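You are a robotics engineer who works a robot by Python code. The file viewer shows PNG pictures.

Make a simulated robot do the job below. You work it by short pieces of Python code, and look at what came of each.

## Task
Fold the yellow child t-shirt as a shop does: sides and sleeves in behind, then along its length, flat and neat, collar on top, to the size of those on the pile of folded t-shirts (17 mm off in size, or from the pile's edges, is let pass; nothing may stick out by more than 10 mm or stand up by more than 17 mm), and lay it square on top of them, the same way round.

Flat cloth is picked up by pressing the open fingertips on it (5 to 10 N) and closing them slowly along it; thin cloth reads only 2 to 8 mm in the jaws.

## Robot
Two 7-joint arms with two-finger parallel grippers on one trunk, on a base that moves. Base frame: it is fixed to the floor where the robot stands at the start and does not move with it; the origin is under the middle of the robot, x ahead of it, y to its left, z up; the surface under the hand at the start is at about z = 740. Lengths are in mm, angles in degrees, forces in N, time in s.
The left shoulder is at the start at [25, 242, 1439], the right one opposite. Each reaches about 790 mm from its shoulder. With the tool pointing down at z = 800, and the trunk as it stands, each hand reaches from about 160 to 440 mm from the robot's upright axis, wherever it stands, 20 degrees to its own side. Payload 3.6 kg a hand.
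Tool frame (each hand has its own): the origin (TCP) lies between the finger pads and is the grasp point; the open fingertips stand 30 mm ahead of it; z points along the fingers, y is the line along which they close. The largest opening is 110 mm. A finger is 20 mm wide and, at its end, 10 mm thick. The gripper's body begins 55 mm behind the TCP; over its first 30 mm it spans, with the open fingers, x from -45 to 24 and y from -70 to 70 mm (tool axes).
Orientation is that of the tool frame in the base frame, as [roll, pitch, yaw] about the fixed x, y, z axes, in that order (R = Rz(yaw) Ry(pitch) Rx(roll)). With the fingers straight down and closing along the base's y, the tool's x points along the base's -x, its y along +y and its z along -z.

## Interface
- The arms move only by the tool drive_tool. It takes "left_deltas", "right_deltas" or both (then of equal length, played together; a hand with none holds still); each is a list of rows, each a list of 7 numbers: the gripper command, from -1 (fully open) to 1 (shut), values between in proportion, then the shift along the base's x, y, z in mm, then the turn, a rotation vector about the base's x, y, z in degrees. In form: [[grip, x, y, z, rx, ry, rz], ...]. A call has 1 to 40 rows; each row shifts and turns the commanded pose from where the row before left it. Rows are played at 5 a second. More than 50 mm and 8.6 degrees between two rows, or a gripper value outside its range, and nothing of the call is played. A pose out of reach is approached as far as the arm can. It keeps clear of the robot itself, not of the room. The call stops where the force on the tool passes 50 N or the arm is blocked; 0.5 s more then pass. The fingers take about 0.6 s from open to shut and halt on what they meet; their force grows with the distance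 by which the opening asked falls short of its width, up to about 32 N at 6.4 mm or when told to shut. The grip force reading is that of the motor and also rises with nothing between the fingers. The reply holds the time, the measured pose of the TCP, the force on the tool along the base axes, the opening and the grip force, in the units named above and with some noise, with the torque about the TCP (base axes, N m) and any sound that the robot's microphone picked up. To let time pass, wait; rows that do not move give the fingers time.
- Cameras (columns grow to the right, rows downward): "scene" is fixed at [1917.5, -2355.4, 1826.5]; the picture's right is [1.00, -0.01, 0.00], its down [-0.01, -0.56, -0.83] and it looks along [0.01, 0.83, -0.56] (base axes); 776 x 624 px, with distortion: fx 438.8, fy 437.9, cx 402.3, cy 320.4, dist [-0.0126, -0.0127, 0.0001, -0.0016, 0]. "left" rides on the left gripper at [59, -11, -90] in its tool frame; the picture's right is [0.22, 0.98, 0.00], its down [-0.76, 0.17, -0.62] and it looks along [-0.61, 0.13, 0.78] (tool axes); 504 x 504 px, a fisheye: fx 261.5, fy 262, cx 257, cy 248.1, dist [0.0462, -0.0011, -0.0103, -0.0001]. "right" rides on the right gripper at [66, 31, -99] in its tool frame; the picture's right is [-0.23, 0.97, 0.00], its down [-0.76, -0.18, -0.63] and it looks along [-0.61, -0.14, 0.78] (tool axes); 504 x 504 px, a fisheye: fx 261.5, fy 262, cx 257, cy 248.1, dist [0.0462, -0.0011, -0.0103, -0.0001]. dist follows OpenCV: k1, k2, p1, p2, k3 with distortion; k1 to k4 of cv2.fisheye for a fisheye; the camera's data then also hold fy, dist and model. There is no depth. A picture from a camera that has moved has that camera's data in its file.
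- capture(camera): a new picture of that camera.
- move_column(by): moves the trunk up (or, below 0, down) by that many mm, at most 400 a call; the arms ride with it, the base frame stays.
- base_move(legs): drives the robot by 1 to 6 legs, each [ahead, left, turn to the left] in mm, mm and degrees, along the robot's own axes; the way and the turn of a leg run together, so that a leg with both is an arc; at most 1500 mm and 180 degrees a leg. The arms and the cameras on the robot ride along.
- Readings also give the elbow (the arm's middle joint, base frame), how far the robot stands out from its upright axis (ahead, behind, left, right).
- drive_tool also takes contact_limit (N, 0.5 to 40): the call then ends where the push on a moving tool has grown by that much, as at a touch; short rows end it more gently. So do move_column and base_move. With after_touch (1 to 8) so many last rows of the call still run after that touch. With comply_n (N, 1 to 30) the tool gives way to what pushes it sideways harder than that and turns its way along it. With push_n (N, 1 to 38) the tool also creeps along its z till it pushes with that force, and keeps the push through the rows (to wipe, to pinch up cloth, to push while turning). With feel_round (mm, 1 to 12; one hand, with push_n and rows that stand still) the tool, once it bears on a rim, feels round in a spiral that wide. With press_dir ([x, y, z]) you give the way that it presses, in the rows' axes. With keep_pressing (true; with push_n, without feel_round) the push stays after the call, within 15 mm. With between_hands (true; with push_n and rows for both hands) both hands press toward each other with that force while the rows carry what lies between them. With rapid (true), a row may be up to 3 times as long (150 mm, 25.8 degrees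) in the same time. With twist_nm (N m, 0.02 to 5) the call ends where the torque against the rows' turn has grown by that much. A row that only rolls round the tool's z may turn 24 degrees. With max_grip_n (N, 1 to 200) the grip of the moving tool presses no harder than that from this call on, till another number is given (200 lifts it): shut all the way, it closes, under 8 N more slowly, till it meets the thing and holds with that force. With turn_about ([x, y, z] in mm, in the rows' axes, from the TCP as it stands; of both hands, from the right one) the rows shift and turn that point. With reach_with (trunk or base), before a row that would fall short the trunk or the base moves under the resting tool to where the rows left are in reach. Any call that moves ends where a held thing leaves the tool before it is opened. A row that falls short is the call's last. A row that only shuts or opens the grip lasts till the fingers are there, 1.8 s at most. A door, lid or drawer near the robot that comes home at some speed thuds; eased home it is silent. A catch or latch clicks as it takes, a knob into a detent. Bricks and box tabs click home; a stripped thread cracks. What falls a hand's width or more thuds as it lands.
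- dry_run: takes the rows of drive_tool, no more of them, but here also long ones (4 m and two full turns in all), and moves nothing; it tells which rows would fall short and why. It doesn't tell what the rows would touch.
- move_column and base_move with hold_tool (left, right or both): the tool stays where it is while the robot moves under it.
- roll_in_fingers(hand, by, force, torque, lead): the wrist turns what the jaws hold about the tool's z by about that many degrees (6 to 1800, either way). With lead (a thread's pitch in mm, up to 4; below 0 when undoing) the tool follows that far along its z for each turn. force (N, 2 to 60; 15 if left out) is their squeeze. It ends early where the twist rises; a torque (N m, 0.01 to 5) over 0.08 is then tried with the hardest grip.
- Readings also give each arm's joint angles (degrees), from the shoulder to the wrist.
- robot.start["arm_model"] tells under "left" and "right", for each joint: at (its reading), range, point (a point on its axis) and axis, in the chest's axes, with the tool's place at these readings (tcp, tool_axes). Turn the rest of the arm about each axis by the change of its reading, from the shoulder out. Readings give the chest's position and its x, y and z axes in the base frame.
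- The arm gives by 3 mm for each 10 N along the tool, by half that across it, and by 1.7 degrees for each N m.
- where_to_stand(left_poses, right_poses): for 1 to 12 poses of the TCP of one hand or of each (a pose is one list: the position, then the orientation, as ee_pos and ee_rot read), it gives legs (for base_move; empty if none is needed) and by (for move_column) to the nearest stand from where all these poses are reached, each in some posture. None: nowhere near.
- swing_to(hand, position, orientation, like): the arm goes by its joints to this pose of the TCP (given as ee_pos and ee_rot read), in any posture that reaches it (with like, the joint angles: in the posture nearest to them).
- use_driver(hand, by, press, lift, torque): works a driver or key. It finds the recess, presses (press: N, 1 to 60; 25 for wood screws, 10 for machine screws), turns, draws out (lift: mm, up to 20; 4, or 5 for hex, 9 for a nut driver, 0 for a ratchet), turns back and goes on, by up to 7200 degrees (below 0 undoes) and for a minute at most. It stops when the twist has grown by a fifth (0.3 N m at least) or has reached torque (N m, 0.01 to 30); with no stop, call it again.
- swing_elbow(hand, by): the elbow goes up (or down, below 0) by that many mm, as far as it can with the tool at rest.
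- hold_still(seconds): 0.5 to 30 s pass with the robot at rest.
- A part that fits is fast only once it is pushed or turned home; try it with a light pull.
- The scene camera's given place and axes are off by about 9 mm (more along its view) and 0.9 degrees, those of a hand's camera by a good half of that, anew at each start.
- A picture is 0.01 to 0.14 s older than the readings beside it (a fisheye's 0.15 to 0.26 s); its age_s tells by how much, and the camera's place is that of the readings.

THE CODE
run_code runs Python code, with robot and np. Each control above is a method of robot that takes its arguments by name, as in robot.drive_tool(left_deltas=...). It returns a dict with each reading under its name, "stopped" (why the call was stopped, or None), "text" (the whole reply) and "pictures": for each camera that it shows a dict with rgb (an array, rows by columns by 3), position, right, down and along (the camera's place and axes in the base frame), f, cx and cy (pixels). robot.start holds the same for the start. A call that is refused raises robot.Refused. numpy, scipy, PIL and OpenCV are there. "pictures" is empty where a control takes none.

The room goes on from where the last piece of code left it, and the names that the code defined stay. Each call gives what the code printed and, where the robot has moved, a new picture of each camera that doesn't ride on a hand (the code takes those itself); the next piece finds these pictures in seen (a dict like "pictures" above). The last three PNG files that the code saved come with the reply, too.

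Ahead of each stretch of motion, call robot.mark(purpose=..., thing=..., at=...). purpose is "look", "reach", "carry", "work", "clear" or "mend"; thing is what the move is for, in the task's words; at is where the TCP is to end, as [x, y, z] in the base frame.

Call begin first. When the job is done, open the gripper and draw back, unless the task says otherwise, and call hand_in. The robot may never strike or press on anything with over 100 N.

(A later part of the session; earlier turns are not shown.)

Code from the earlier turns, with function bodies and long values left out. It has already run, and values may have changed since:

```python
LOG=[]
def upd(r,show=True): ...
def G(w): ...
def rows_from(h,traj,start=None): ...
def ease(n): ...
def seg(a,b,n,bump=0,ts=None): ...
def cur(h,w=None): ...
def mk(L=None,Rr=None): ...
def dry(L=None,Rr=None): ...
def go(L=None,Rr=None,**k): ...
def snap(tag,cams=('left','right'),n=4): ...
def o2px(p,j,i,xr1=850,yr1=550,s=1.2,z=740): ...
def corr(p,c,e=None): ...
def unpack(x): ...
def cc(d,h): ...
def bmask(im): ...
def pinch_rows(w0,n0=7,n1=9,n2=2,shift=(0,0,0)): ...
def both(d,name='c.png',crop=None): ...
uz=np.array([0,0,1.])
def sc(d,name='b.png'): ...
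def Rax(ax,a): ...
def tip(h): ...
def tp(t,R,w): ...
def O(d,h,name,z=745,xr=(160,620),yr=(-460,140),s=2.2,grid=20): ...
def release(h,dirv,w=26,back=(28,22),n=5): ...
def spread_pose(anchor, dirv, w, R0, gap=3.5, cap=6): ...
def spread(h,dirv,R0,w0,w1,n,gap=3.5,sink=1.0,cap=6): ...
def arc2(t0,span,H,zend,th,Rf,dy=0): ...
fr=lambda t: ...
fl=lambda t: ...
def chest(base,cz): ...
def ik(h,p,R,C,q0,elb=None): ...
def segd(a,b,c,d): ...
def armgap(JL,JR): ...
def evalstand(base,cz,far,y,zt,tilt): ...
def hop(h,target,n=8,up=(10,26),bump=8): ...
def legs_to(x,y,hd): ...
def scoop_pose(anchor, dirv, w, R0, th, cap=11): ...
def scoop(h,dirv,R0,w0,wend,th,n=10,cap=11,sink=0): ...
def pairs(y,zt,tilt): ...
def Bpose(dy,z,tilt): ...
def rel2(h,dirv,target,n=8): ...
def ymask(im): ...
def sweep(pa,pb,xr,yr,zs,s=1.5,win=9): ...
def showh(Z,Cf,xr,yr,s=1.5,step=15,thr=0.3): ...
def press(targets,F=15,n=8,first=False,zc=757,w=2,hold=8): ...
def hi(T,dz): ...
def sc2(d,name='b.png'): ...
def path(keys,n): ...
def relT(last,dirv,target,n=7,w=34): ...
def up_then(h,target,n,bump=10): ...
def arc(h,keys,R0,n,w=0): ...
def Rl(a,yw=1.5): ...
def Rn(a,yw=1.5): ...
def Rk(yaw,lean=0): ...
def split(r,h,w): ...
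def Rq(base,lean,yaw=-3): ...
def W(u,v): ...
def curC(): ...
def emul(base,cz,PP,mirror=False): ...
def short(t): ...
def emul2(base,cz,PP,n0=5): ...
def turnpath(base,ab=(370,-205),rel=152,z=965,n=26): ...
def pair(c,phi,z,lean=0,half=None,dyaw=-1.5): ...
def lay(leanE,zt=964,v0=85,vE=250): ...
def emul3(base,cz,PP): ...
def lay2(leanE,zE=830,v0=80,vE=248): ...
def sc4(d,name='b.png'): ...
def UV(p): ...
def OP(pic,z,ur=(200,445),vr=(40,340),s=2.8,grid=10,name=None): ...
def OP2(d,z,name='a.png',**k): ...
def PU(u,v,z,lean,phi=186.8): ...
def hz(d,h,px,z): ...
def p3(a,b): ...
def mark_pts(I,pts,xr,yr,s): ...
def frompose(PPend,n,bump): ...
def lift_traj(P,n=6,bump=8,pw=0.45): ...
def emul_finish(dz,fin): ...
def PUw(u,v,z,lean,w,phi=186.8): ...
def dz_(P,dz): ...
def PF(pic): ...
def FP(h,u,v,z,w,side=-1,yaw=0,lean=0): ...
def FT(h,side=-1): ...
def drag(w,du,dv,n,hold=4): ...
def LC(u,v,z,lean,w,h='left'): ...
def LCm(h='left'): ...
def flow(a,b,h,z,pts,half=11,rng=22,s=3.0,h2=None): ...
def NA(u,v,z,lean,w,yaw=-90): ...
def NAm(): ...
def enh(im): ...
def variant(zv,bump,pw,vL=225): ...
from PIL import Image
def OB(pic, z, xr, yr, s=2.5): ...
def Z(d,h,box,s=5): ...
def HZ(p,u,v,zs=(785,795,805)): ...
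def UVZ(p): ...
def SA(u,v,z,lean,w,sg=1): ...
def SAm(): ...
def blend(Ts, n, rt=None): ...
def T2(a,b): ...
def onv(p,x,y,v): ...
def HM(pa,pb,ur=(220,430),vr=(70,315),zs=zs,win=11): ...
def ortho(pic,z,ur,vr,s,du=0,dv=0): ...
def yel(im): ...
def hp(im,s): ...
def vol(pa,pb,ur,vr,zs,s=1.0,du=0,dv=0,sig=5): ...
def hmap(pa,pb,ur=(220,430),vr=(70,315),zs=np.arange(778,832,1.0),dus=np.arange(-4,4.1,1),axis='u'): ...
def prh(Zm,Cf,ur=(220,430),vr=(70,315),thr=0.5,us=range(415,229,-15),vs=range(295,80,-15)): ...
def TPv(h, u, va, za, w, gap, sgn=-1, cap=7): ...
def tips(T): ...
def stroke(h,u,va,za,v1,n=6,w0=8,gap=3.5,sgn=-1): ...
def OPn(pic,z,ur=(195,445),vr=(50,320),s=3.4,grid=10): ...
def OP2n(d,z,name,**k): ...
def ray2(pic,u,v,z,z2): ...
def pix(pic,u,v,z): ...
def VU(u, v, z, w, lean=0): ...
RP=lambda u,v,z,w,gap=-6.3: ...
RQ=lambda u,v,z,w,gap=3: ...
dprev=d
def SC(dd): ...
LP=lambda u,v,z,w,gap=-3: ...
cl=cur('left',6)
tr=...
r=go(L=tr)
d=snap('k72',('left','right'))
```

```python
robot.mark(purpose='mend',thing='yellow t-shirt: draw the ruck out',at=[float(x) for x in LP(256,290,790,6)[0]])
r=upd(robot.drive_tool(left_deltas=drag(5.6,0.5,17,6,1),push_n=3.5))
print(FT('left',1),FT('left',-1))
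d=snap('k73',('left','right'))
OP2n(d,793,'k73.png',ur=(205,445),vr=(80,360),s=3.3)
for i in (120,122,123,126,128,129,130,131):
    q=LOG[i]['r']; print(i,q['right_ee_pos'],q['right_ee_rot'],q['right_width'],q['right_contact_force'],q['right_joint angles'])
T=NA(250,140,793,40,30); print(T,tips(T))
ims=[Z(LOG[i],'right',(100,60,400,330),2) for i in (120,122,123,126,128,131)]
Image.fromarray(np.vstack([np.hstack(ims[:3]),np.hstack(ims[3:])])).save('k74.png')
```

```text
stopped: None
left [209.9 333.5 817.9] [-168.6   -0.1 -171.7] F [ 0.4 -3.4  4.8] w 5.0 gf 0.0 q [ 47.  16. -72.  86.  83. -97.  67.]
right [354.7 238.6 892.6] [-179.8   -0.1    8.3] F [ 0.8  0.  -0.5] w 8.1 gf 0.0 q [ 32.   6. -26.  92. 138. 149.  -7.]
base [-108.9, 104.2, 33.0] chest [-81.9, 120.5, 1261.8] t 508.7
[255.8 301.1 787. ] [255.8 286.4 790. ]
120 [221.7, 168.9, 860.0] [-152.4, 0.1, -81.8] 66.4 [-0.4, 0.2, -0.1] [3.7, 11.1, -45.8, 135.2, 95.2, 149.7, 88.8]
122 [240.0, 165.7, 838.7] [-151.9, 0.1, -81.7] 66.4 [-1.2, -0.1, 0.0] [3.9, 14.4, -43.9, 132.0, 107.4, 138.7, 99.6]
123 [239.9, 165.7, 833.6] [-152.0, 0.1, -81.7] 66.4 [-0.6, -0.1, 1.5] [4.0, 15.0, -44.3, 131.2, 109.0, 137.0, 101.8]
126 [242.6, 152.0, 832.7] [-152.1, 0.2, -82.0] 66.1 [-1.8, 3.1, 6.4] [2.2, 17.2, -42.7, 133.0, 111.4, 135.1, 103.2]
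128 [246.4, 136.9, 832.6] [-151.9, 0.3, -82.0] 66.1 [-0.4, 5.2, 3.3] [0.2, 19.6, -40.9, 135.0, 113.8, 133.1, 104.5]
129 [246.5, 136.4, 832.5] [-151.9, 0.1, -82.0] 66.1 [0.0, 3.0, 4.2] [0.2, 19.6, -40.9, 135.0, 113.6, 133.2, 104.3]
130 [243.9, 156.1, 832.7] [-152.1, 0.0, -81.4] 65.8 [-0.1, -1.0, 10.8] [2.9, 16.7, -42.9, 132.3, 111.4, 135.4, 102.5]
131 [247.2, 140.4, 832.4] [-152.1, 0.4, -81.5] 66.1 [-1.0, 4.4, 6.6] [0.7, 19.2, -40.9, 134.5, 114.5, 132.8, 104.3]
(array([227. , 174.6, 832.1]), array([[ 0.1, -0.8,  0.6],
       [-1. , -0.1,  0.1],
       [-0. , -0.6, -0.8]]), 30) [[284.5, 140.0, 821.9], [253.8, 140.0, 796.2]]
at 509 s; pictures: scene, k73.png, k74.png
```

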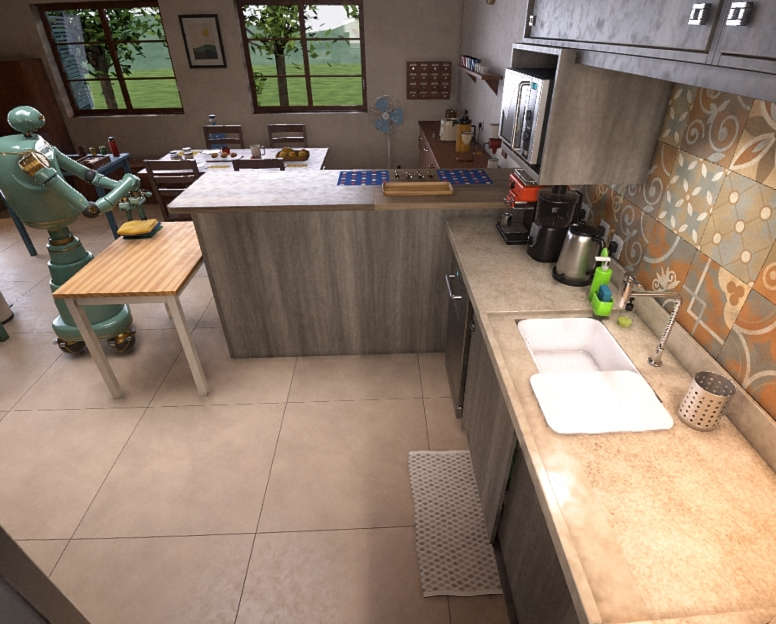

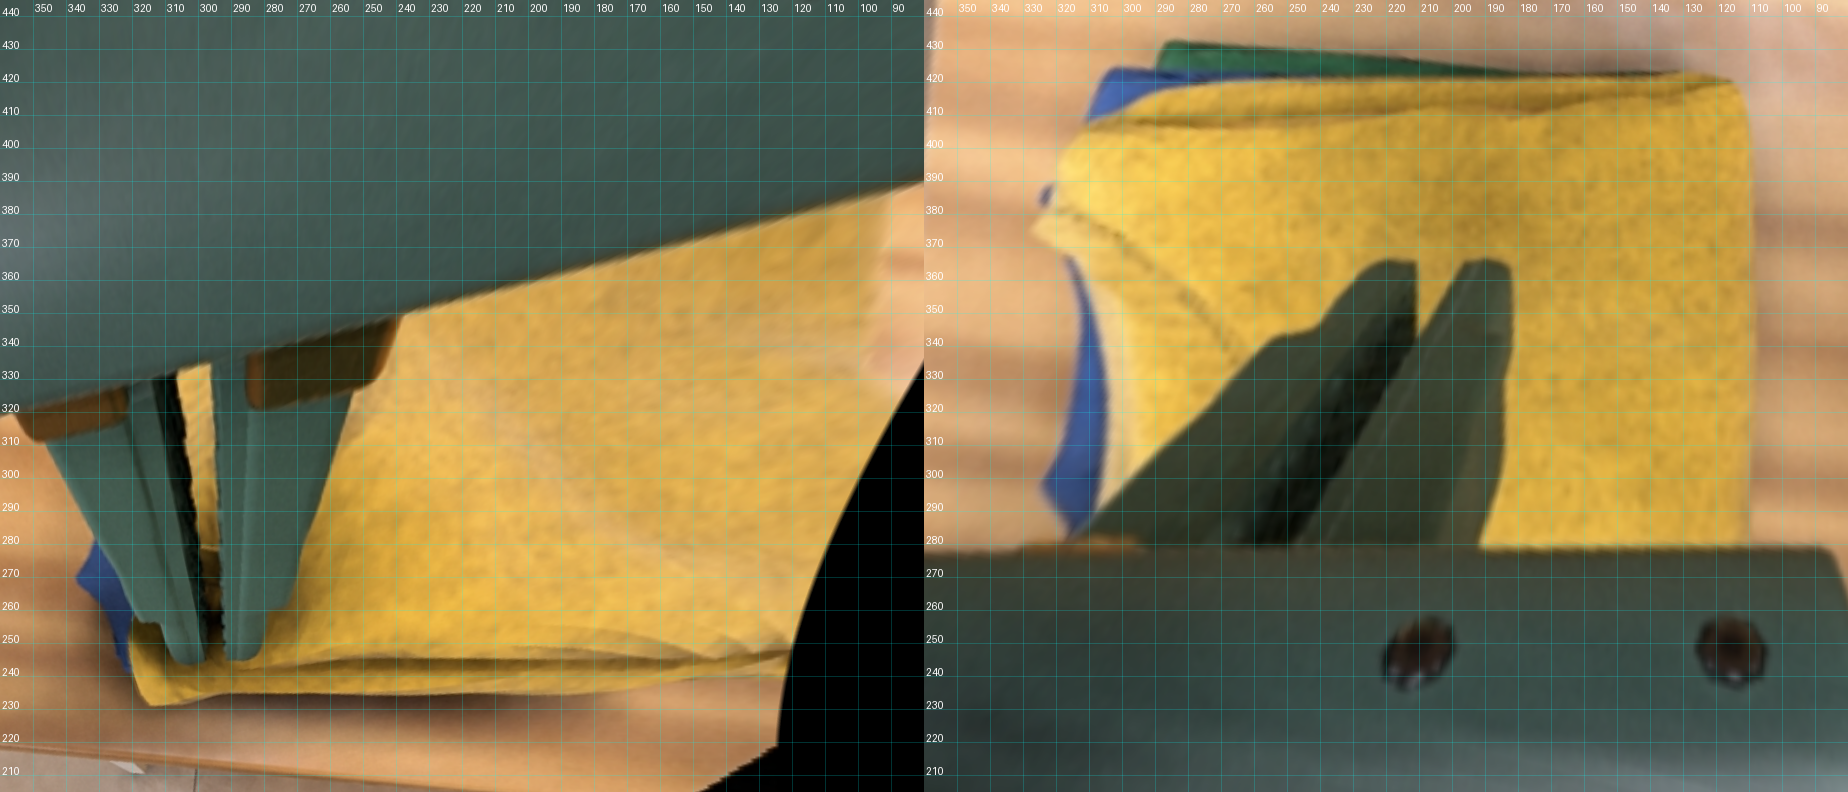

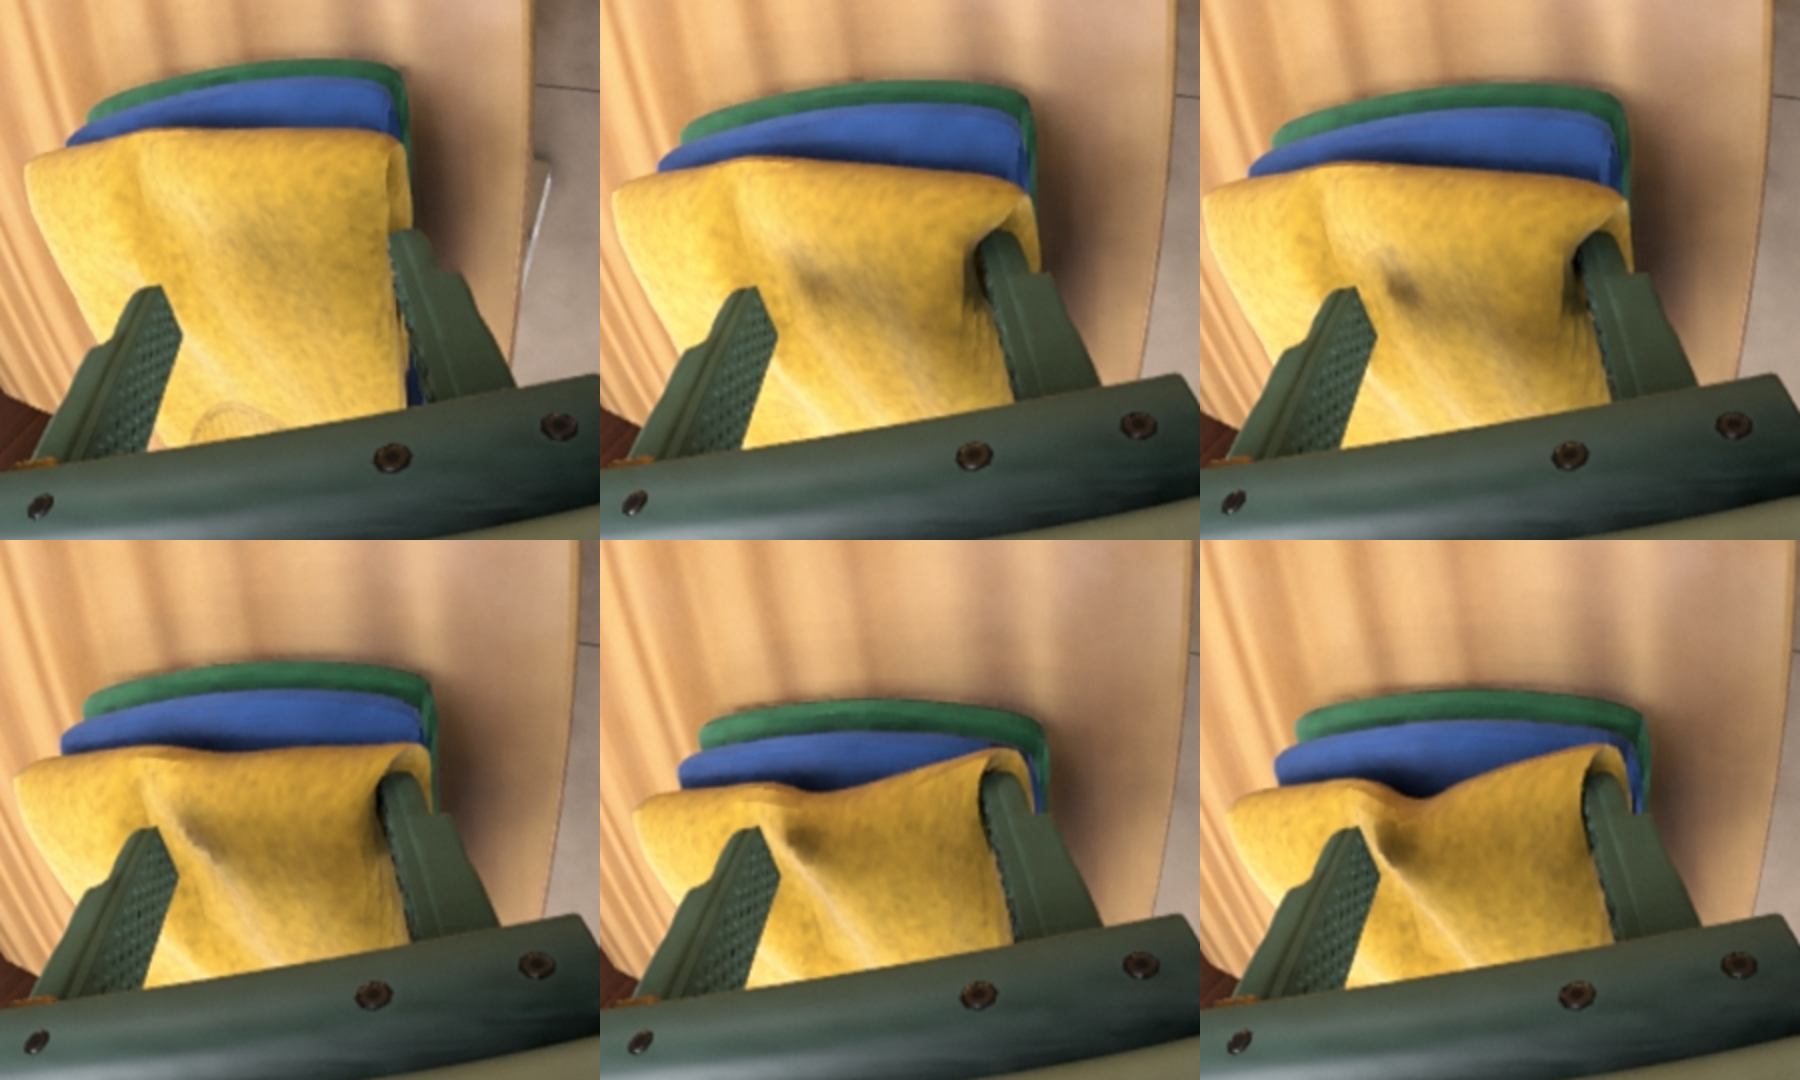

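```python
TR=NA(232,152,812,28,66)
cr=cur('right',8); n=20
trR=blend([cr,NA(270,150,850,18,50),TR],n)
rows=np.array(mk(Rr=trR)['right_deltas']); print(np.linalg.norm(rows[:,1:4],axis=1).max(),np.linalg.norm(rows[:,4:],axis=1).max())
LS=lambda u,v,z,w=26,gap=4: TPv('left',u,v,z,w,gap,sgn=1,cap=12)
cl=cur('left',5)
trL=blend([cl,(cl[0]+14*uz,cl[1],12),LS(258,282,812)],7); trL+=[trL[-1]]*(n-7)
ex=seg(TR,NA(245,140,787,28,66),3); exL=seg(trL[-1],LS(258,305,789),3)
t=short(robot.dry_run(**mk(L=trL+exL,Rr=trR+ex))['text']); print(t)
if t=='OK':
    robot.mark(purpose='mend',thing='yellow t-shirt: reach the lower half at the fold',at=[float(x) for x in TR[0]])
    r=go(L=trL,Rr=trR)
    d=snap('k75',('left','right'))
    OP2n(d,793,'k75.png',ur=(205,445),vr=(80,360),s=3.3)
    Image.fromarray(Z(d,'right',(80,60,400,330),5)).save('k76.png')
```

```text
12.42610451739592 7.097457214814415
OK
stopped: None
left [212.  333.4 841.7] [ 173.5    0.  -171.6] F [-0.1 -0.4 -0.2] w 26.0 gf 0.0 q [  53.   10.  -81.   88.   83. -115.   88.]
right [230.5 187.7 858.4] [-151.9   -0.1  -81.6] F [0.6 0.2 0. ] w 66.4 gf 0.1 q [ -7.  -1. -34. 121. 111. 115. 102.]
base [-108.9, 104.2, 33.0] chest [-81.9, 121.0, 1261.9] t 513.2
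at 513 s; pictures: scene, k75.png, k76.png
```

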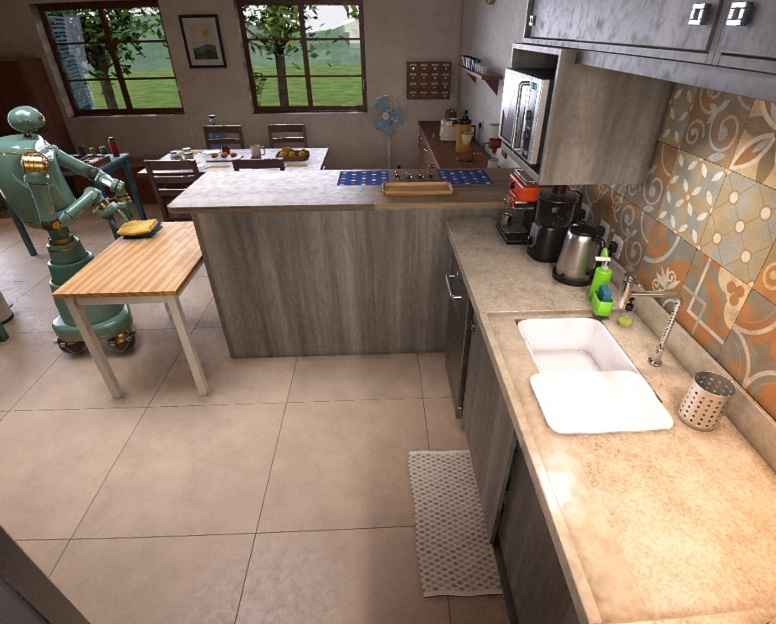

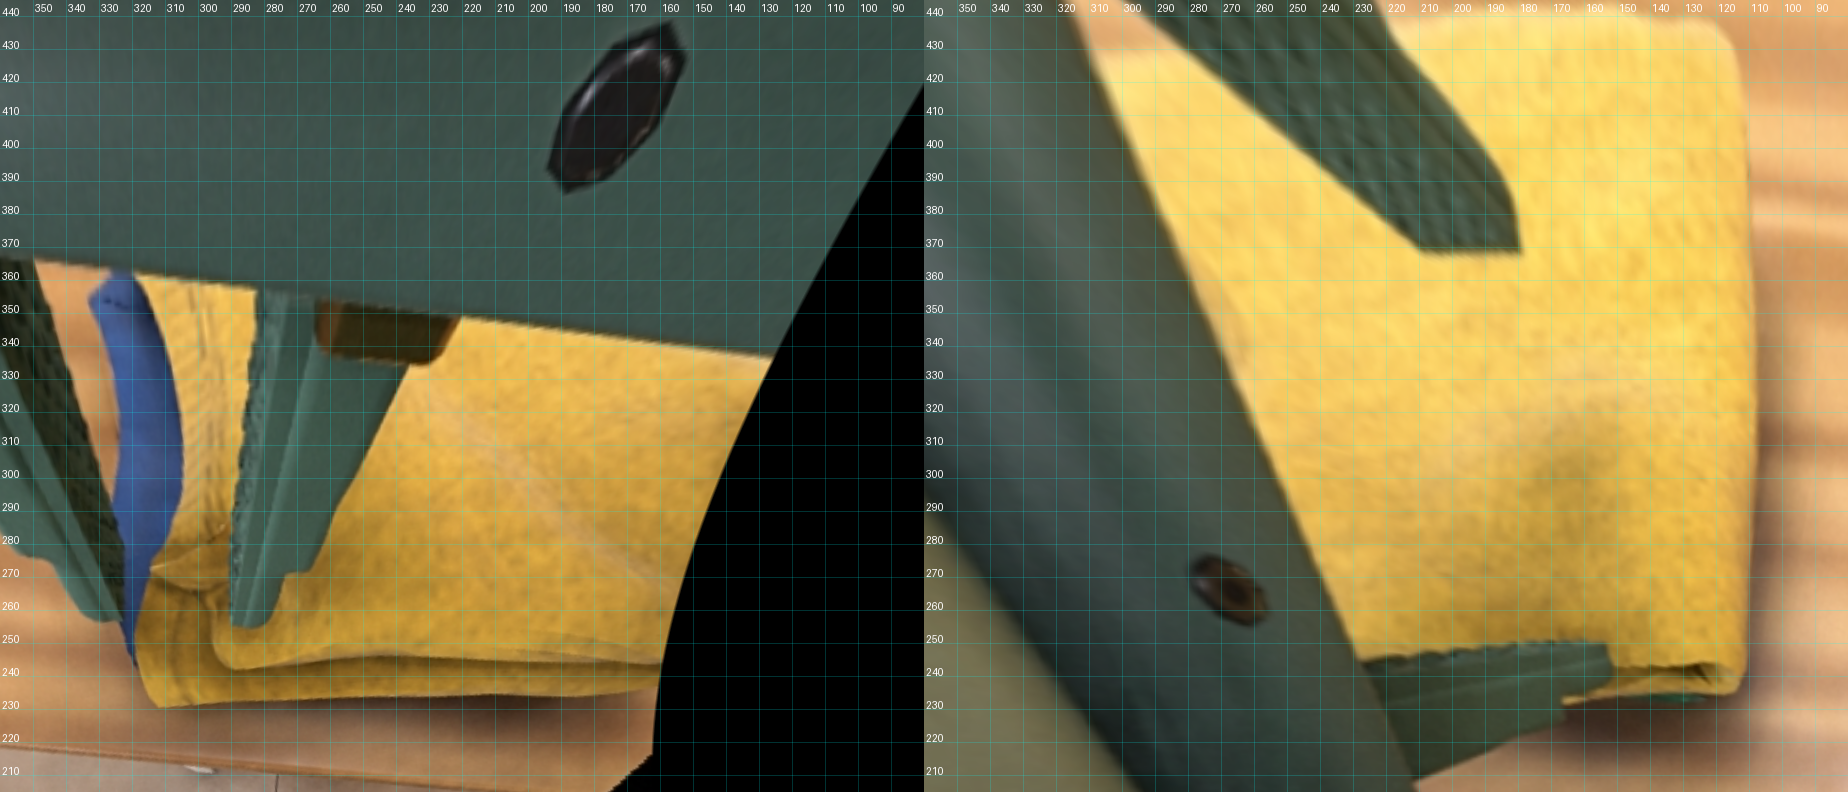

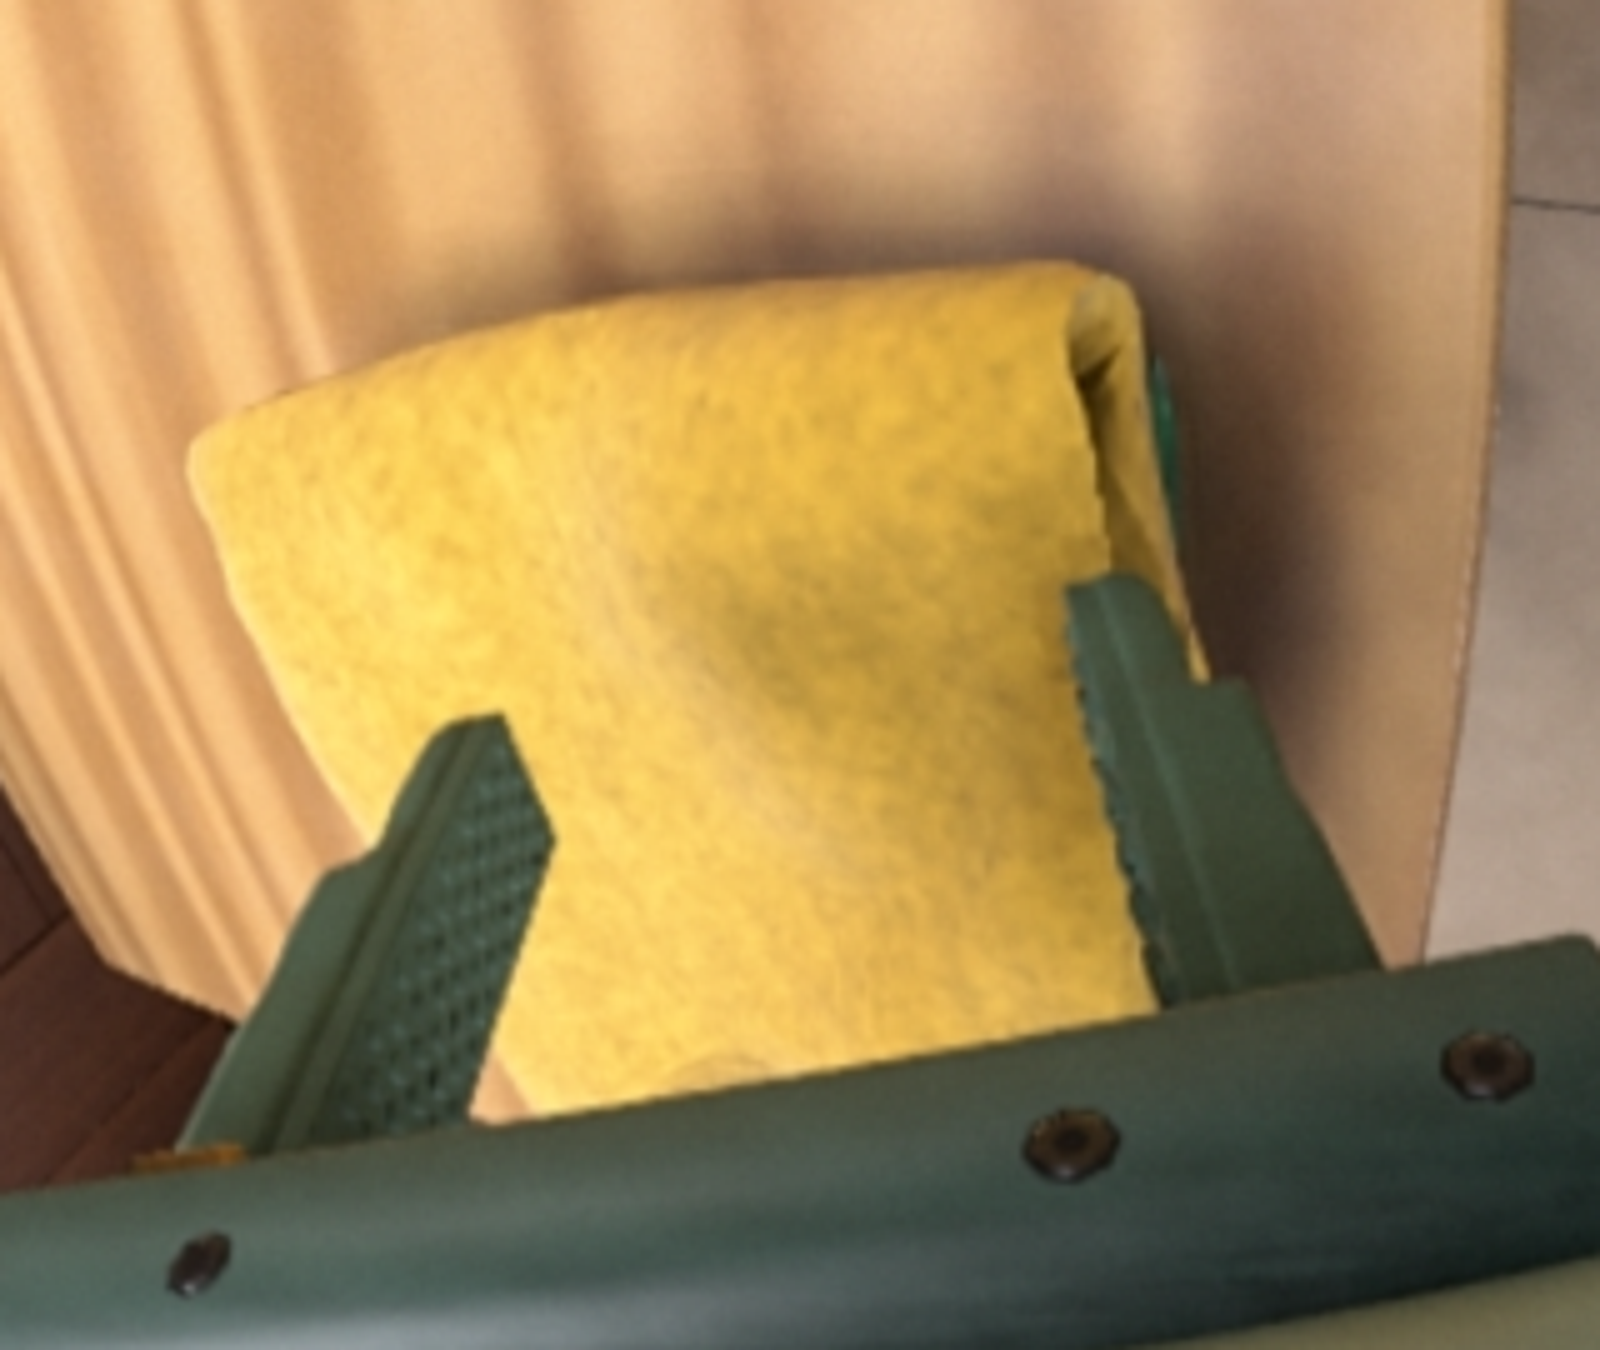

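```python
trR=blend([cur('right',66),NA(226,144,798,28,66),NA(230,142,792.5,28,66),NA(237,142,791.5,28,66),NA(245,141,787.5,28,66)],11)
trL=seg(cur('left',26),LS(258,281,796),6); trL+=[trL[-1]]*5
robot.mark(purpose='mend',thing='yellow t-shirt: hold the lower half at the fold',at=[float(x) for x in trR[-1][0]])
r=go(L=trL,Rr=trR)
print(NAm())
d=snap('k77',('left','right'))
Image.fromarray(Z(d,'right',(80,60,400,330),5)).save('k77.png')
```

```text
stopped: None
left [212.9 329.6 827.8] [ 173.5    0.  -171.6] F [-0.1 -0.2 -0.1] w 26.0 gf 0.0 q [  52.   10.  -81.   86.   80. -112.   86.]
right [246.1 178.5 833.9] [-152.1   -0.1  -81.6] F [-0.1  0.2  0.3] w 66.4 gf 0.1 q [ -7.   2. -31. 117. 118. 108. 106.]
base [-108.9, 104.2, 33.0] chest [-81.6, 121.1, 1261.8] t 515.7
[245.1 141.  787.2]
at 516 s; pictures: scene, k77.png
```

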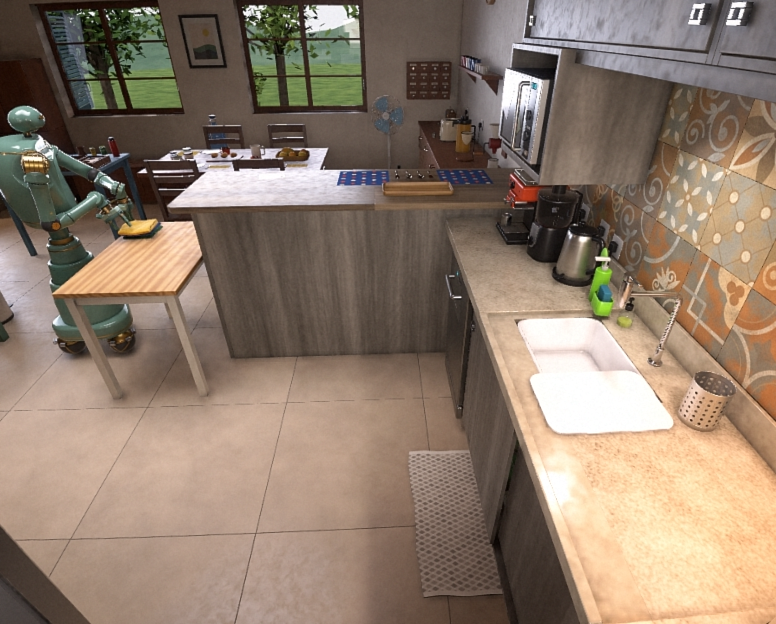

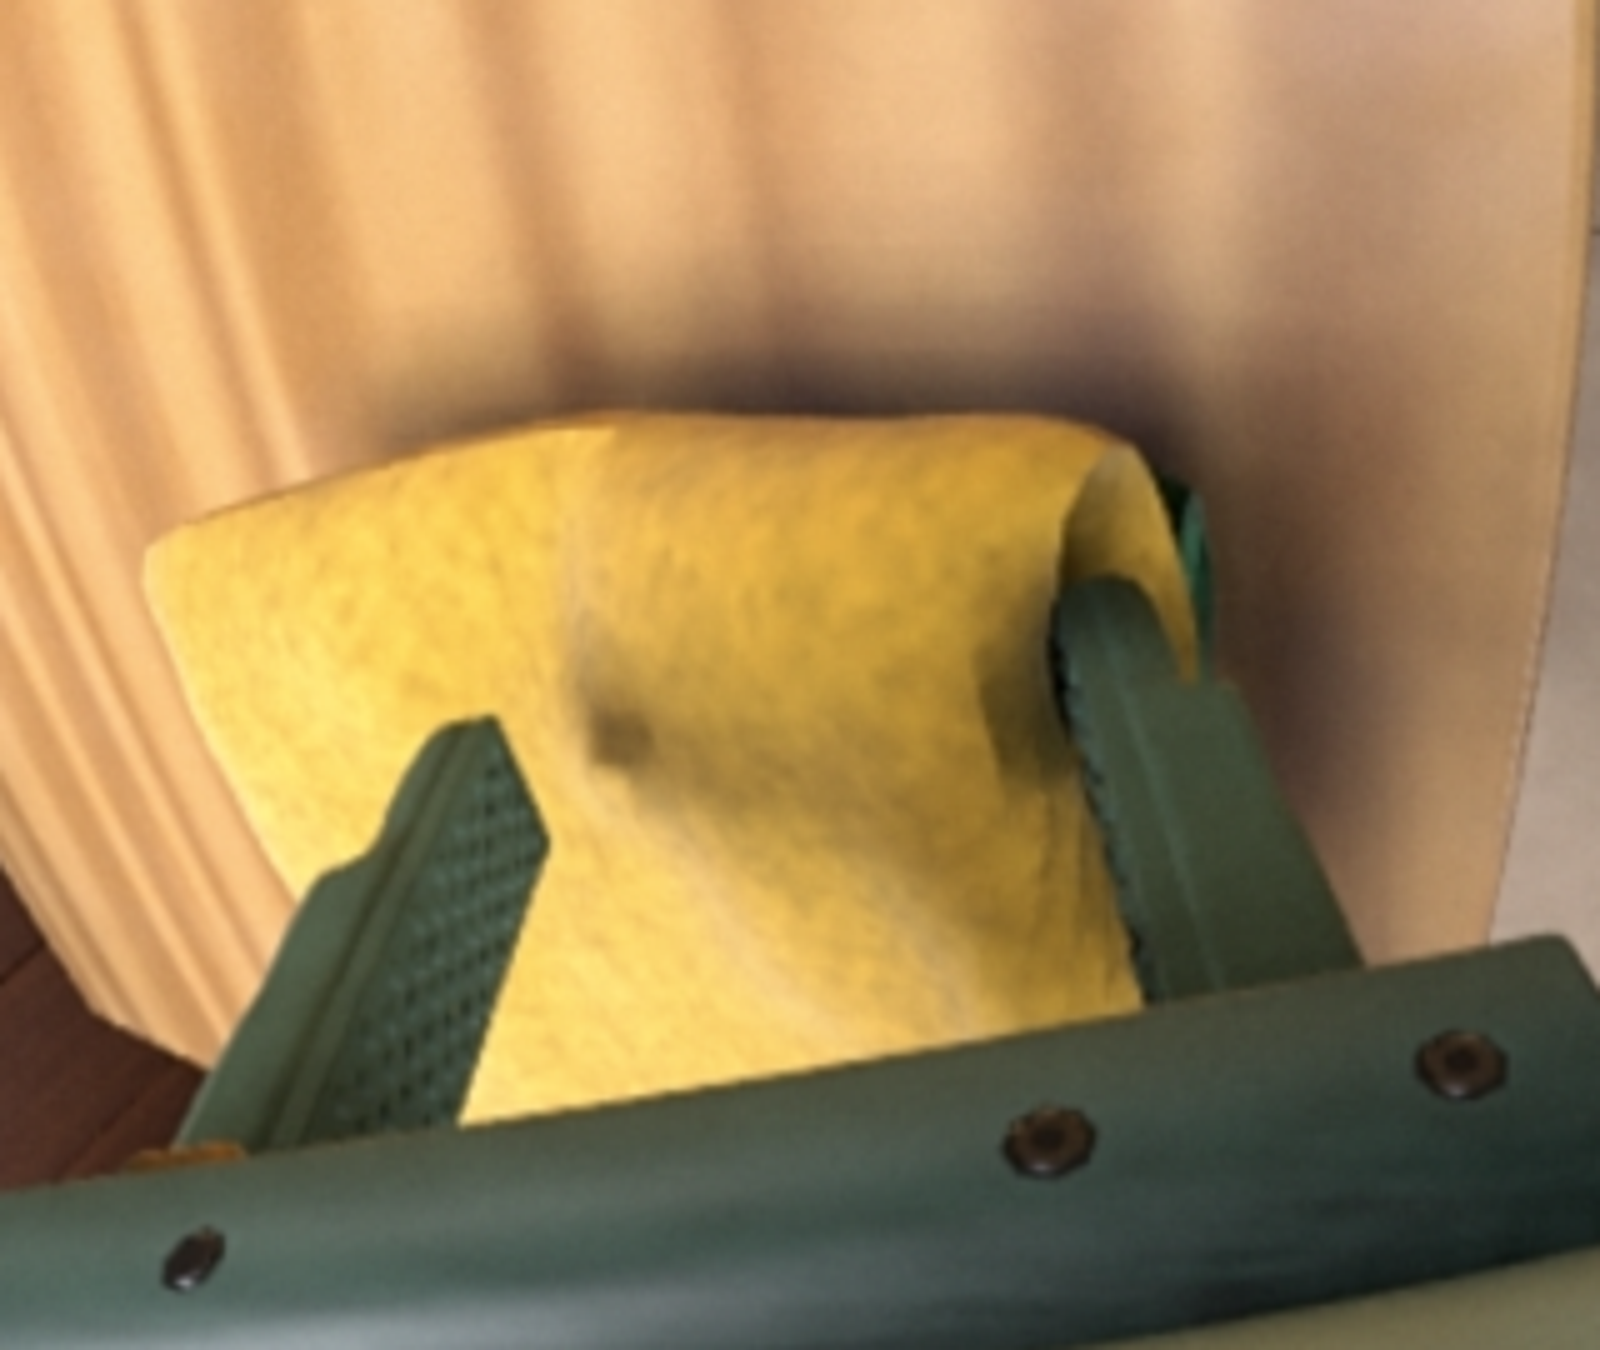

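```python
r=go(L=seg(cur('left',26),LS(258,281,792),3),Rr=seg(cur('right',66),NA(245.5,141,784.6,28,66),3))
robot.mark(purpose='mend',thing='yellow t-shirt: draw the near shoulder forward, rolling the fold',at=[float(x) for x in LS(257,303,790)[0]])
r=upd(robot.drive_tool(left_deltas=drag(26,-0.5,12,6,4),push_n=4.2))
print(NAm(),FT('left',-1))
d=snap('k78',('left','right','scene'))
a=OPn(cc(d,'left'),793,ur=(215,345),vr=(150,360),s=4.2); b=OPn(cc(d,'right'),793,ur=(215,345),vr=(80,290),s=4.2)
Image.fromarray(np.hstack([a,b])).save('k78.png')
Image.fromarray(np.hstack([Z(d,'right',(80,100,400,280),3),np.array(Image.fromarray(SC(d)).resize((864,540)))])).save('k79.png')
```

```text
stopped: None
left [212.6 329.5 824.2] [ 173.5    0.  -172.1] F [ 0.2 -0.2  0.2] w 26.0 gf 0.0 q [  52.    9.  -81.   85.   80. -112.   85.]
right [245.9 178.  832.6] [-152.1    0.4  -82. ] F [-0.3 -0.8  3.1] w 66.1 gf 0.0 q [ -7.   2. -31. 117. 118. 108. 107.]
base [-108.9, 104.2, 33.0] chest [-81.8, 120.8, 1261.9] t 516.8
stopped: None
left [210.7 340.7 821.3] [ 173.9    0.1 -172.1] F [ 0.1 -2.   2.9] w 26.3 gf 1.1 q [  52.   11.  -81.   85.   79. -110.   83.]
right [245.8 178.  832.5] [-152.1    0.4  -82. ] F [-0.7 -0.3  2.9] w 66.1 gf 0.0 q [ -7.   2. -31. 117. 119. 108. 107.]
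base [-108.9, 104.2, 33.0] chest [-82.0, 120.6, 1261.9] t 519.3
[244.9 141.1 785.8] [257.6 291.9 789.5]
at 519 s; pictures: scene, k78.png, k79.png
```

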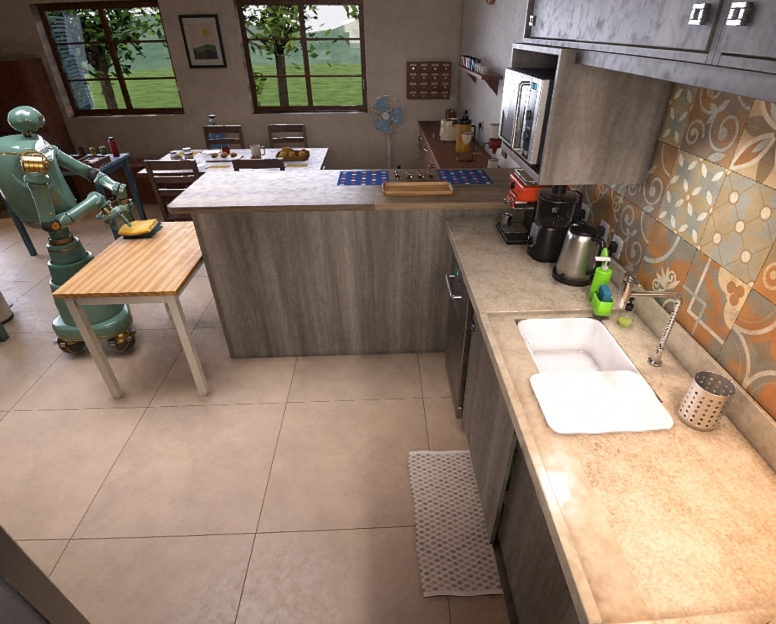

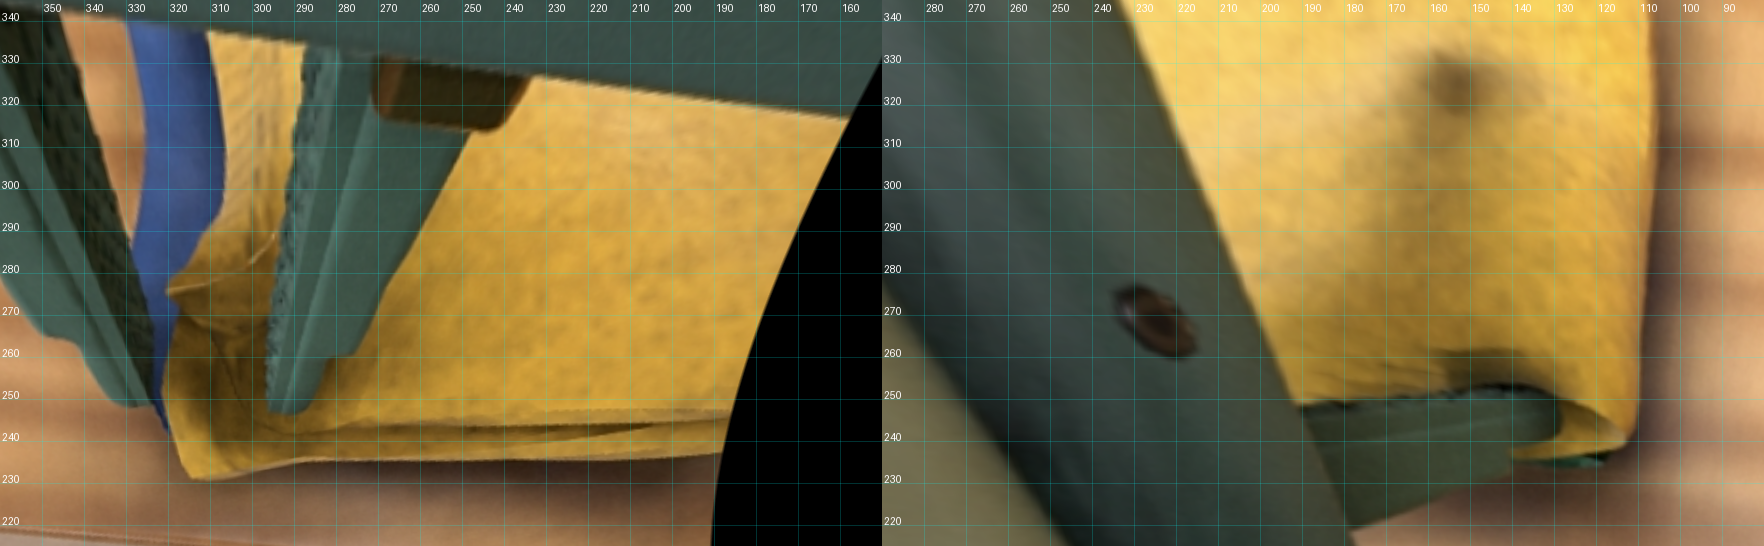

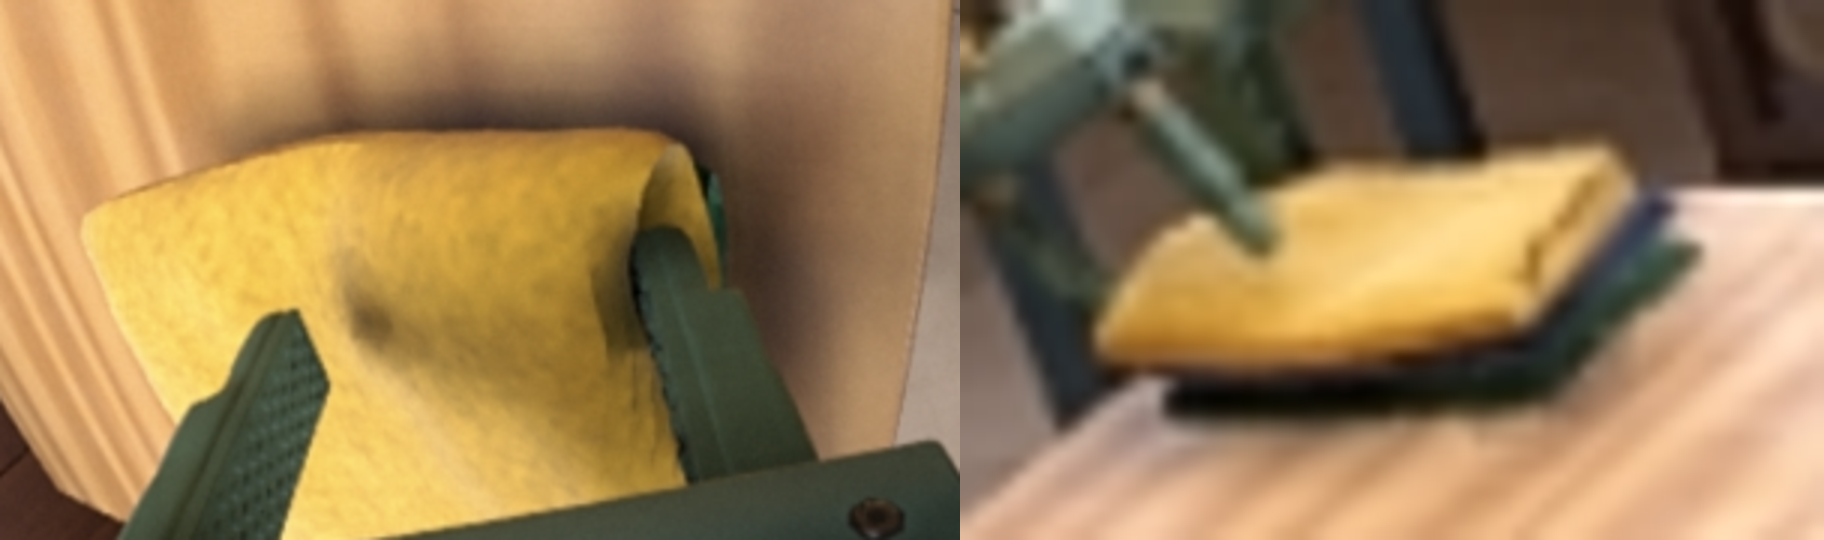

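```python
r=upd(robot.drive_tool(left_deltas=drag(26,-0.5,15,7,2),push_n=5))
print(NAm(),FT('left',-1))
d=snap('k80',('left','right','scene'))
a=OPn(cc(d,'left'),793,ur=(215,345),vr=(150,360),s=4.2); b=OPn(cc(d,'right'),793,ur=(215,345),vr=(80,290),s=4.2)
Image.fromarray(np.hstack([a,b])).save('k80.png')
Image.fromarray(np.hstack([Z(d,'right',(80,100,400,280),3),np.array(Image.fromarray(SC(d)).resize((864,540)))])).save('k81.png')
```

```text
stopped: None
left [207.5 355.5 820.4] [ 173.9    0.1 -172.1] F [ 0.4 -2.4  3. ] w 26.3 gf 1.2 q [  52.   13.  -80.   86.   79. -110.   82.]
right [245.8 178.2 832.6] [-152.1    0.4  -82.1] F [-0.4 -0.1  2.8] w 66.1 gf 0.1 q [ -7.   2. -31. 117. 119. 108. 107.]
base [-108.9, 104.2, 33.0] chest [-82.0, 120.8, 1261.9] t 521.4
[244.9 141.3 785.9] [256.6 307.  788.6]
at 521 s; pictures: scene, k80.png, k81.png
```

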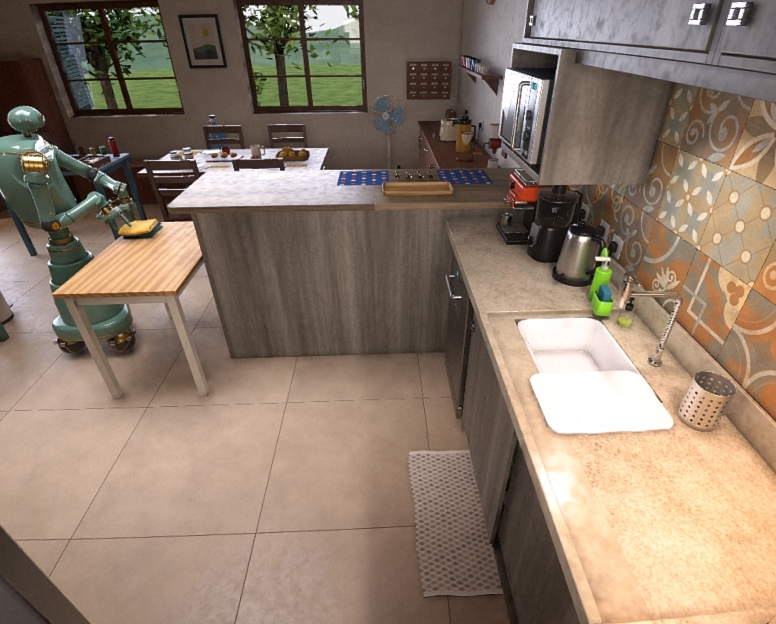

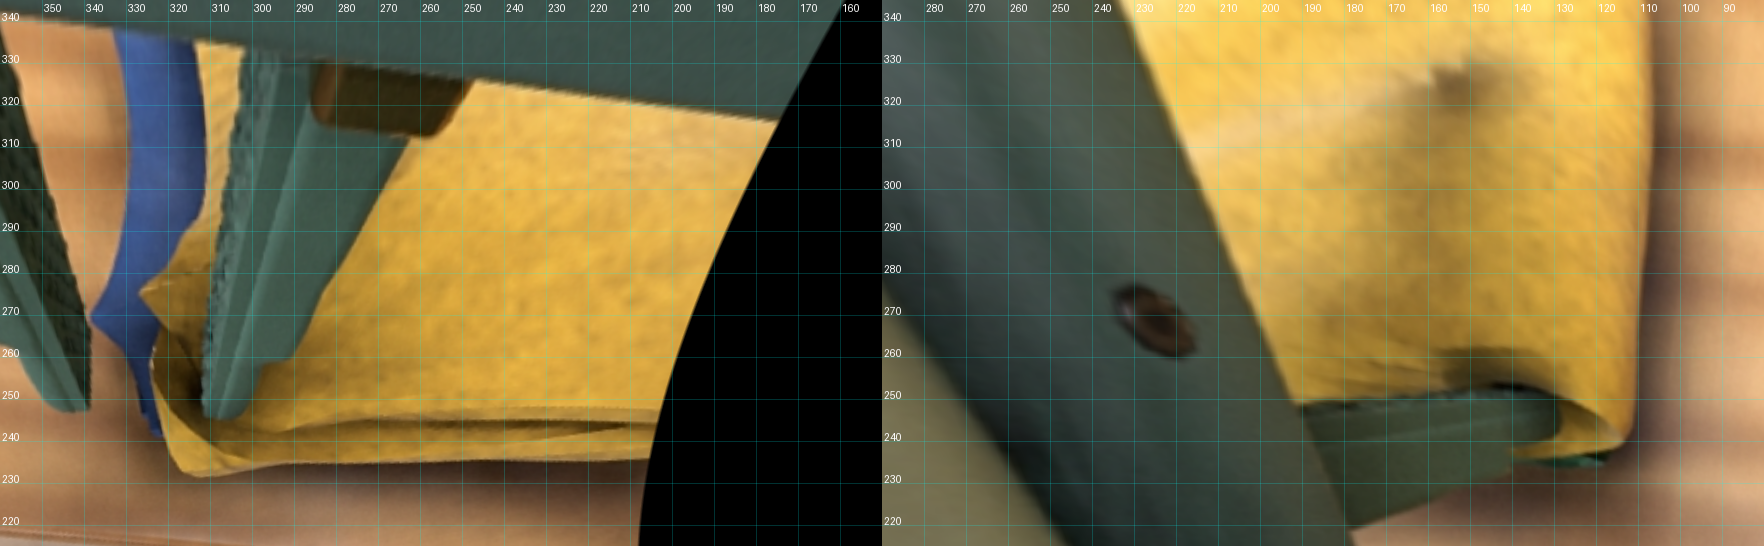

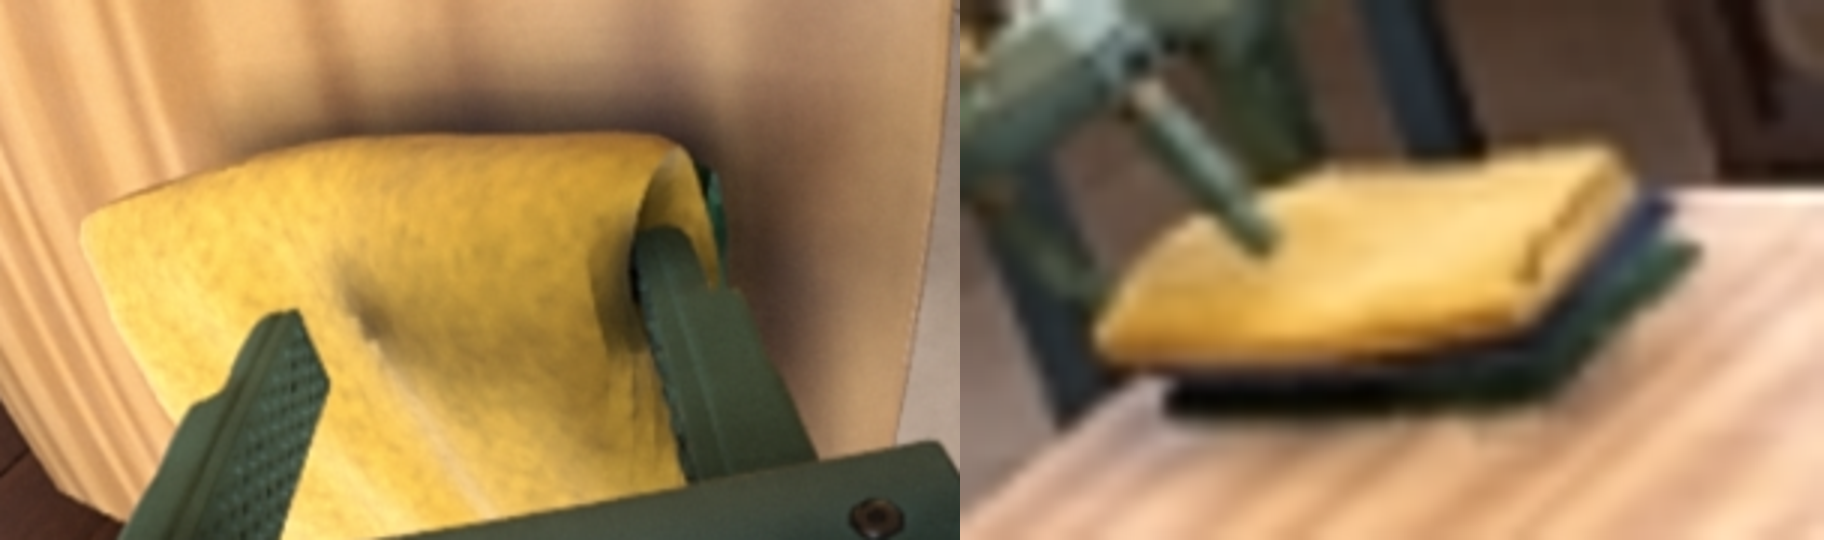

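```python
robot.mark(purpose='mend',thing='yellow t-shirt: move the near side onto the pile',at=[float(x) for x in LS(257,318,789)[0]])
r=upd(robot.drive_tool(left_deltas=drag(26,0.5,11,6,1),right_deltas=drag(66,0.5,12,6,1),push_n=3.8))
print(NAm(),FT('left',-1))
d=snap('k82',('left','right','scene'))
a=OPn(cc(d,'left'),793,ur=(215,345),vr=(150,360),s=4.2); b=OPn(cc(d,'right'),793,ur=(215,345),vr=(80,290),s=4.2)
Image.fromarray(np.hstack([a,b])).save('k82.png')
Image.fromarray(np.hstack([Z(d,'right',(80,100,400,280),3),np.array(Image.fromarray(SC(d)).resize((864,540)))])).save('k83.png')
```

```text
stopped: None
left [206.  366.9 819.3] [ 173.7    0.1 -172.1] F [ 0.1 -1.6  2.1] w 26.0 gf 0.5 q [  52.   14.  -80.   86.   79. -109.   80.]
right [244.2 189.7 832.5] [-152.2    0.3  -82. ] F [ 0.1 -2.   3.2] w 66.1 gf 0.0 q [ -6.   0. -32. 116. 117. 108. 107.]
base [-108.9, 104.2, 33.0] chest [-81.9, 120.7, 1261.8] t 523.2
[244.9 152.8 785.9] [256.8 318.7 787.5]
at 523 s; pictures: scene, k82.png, k83.png
```

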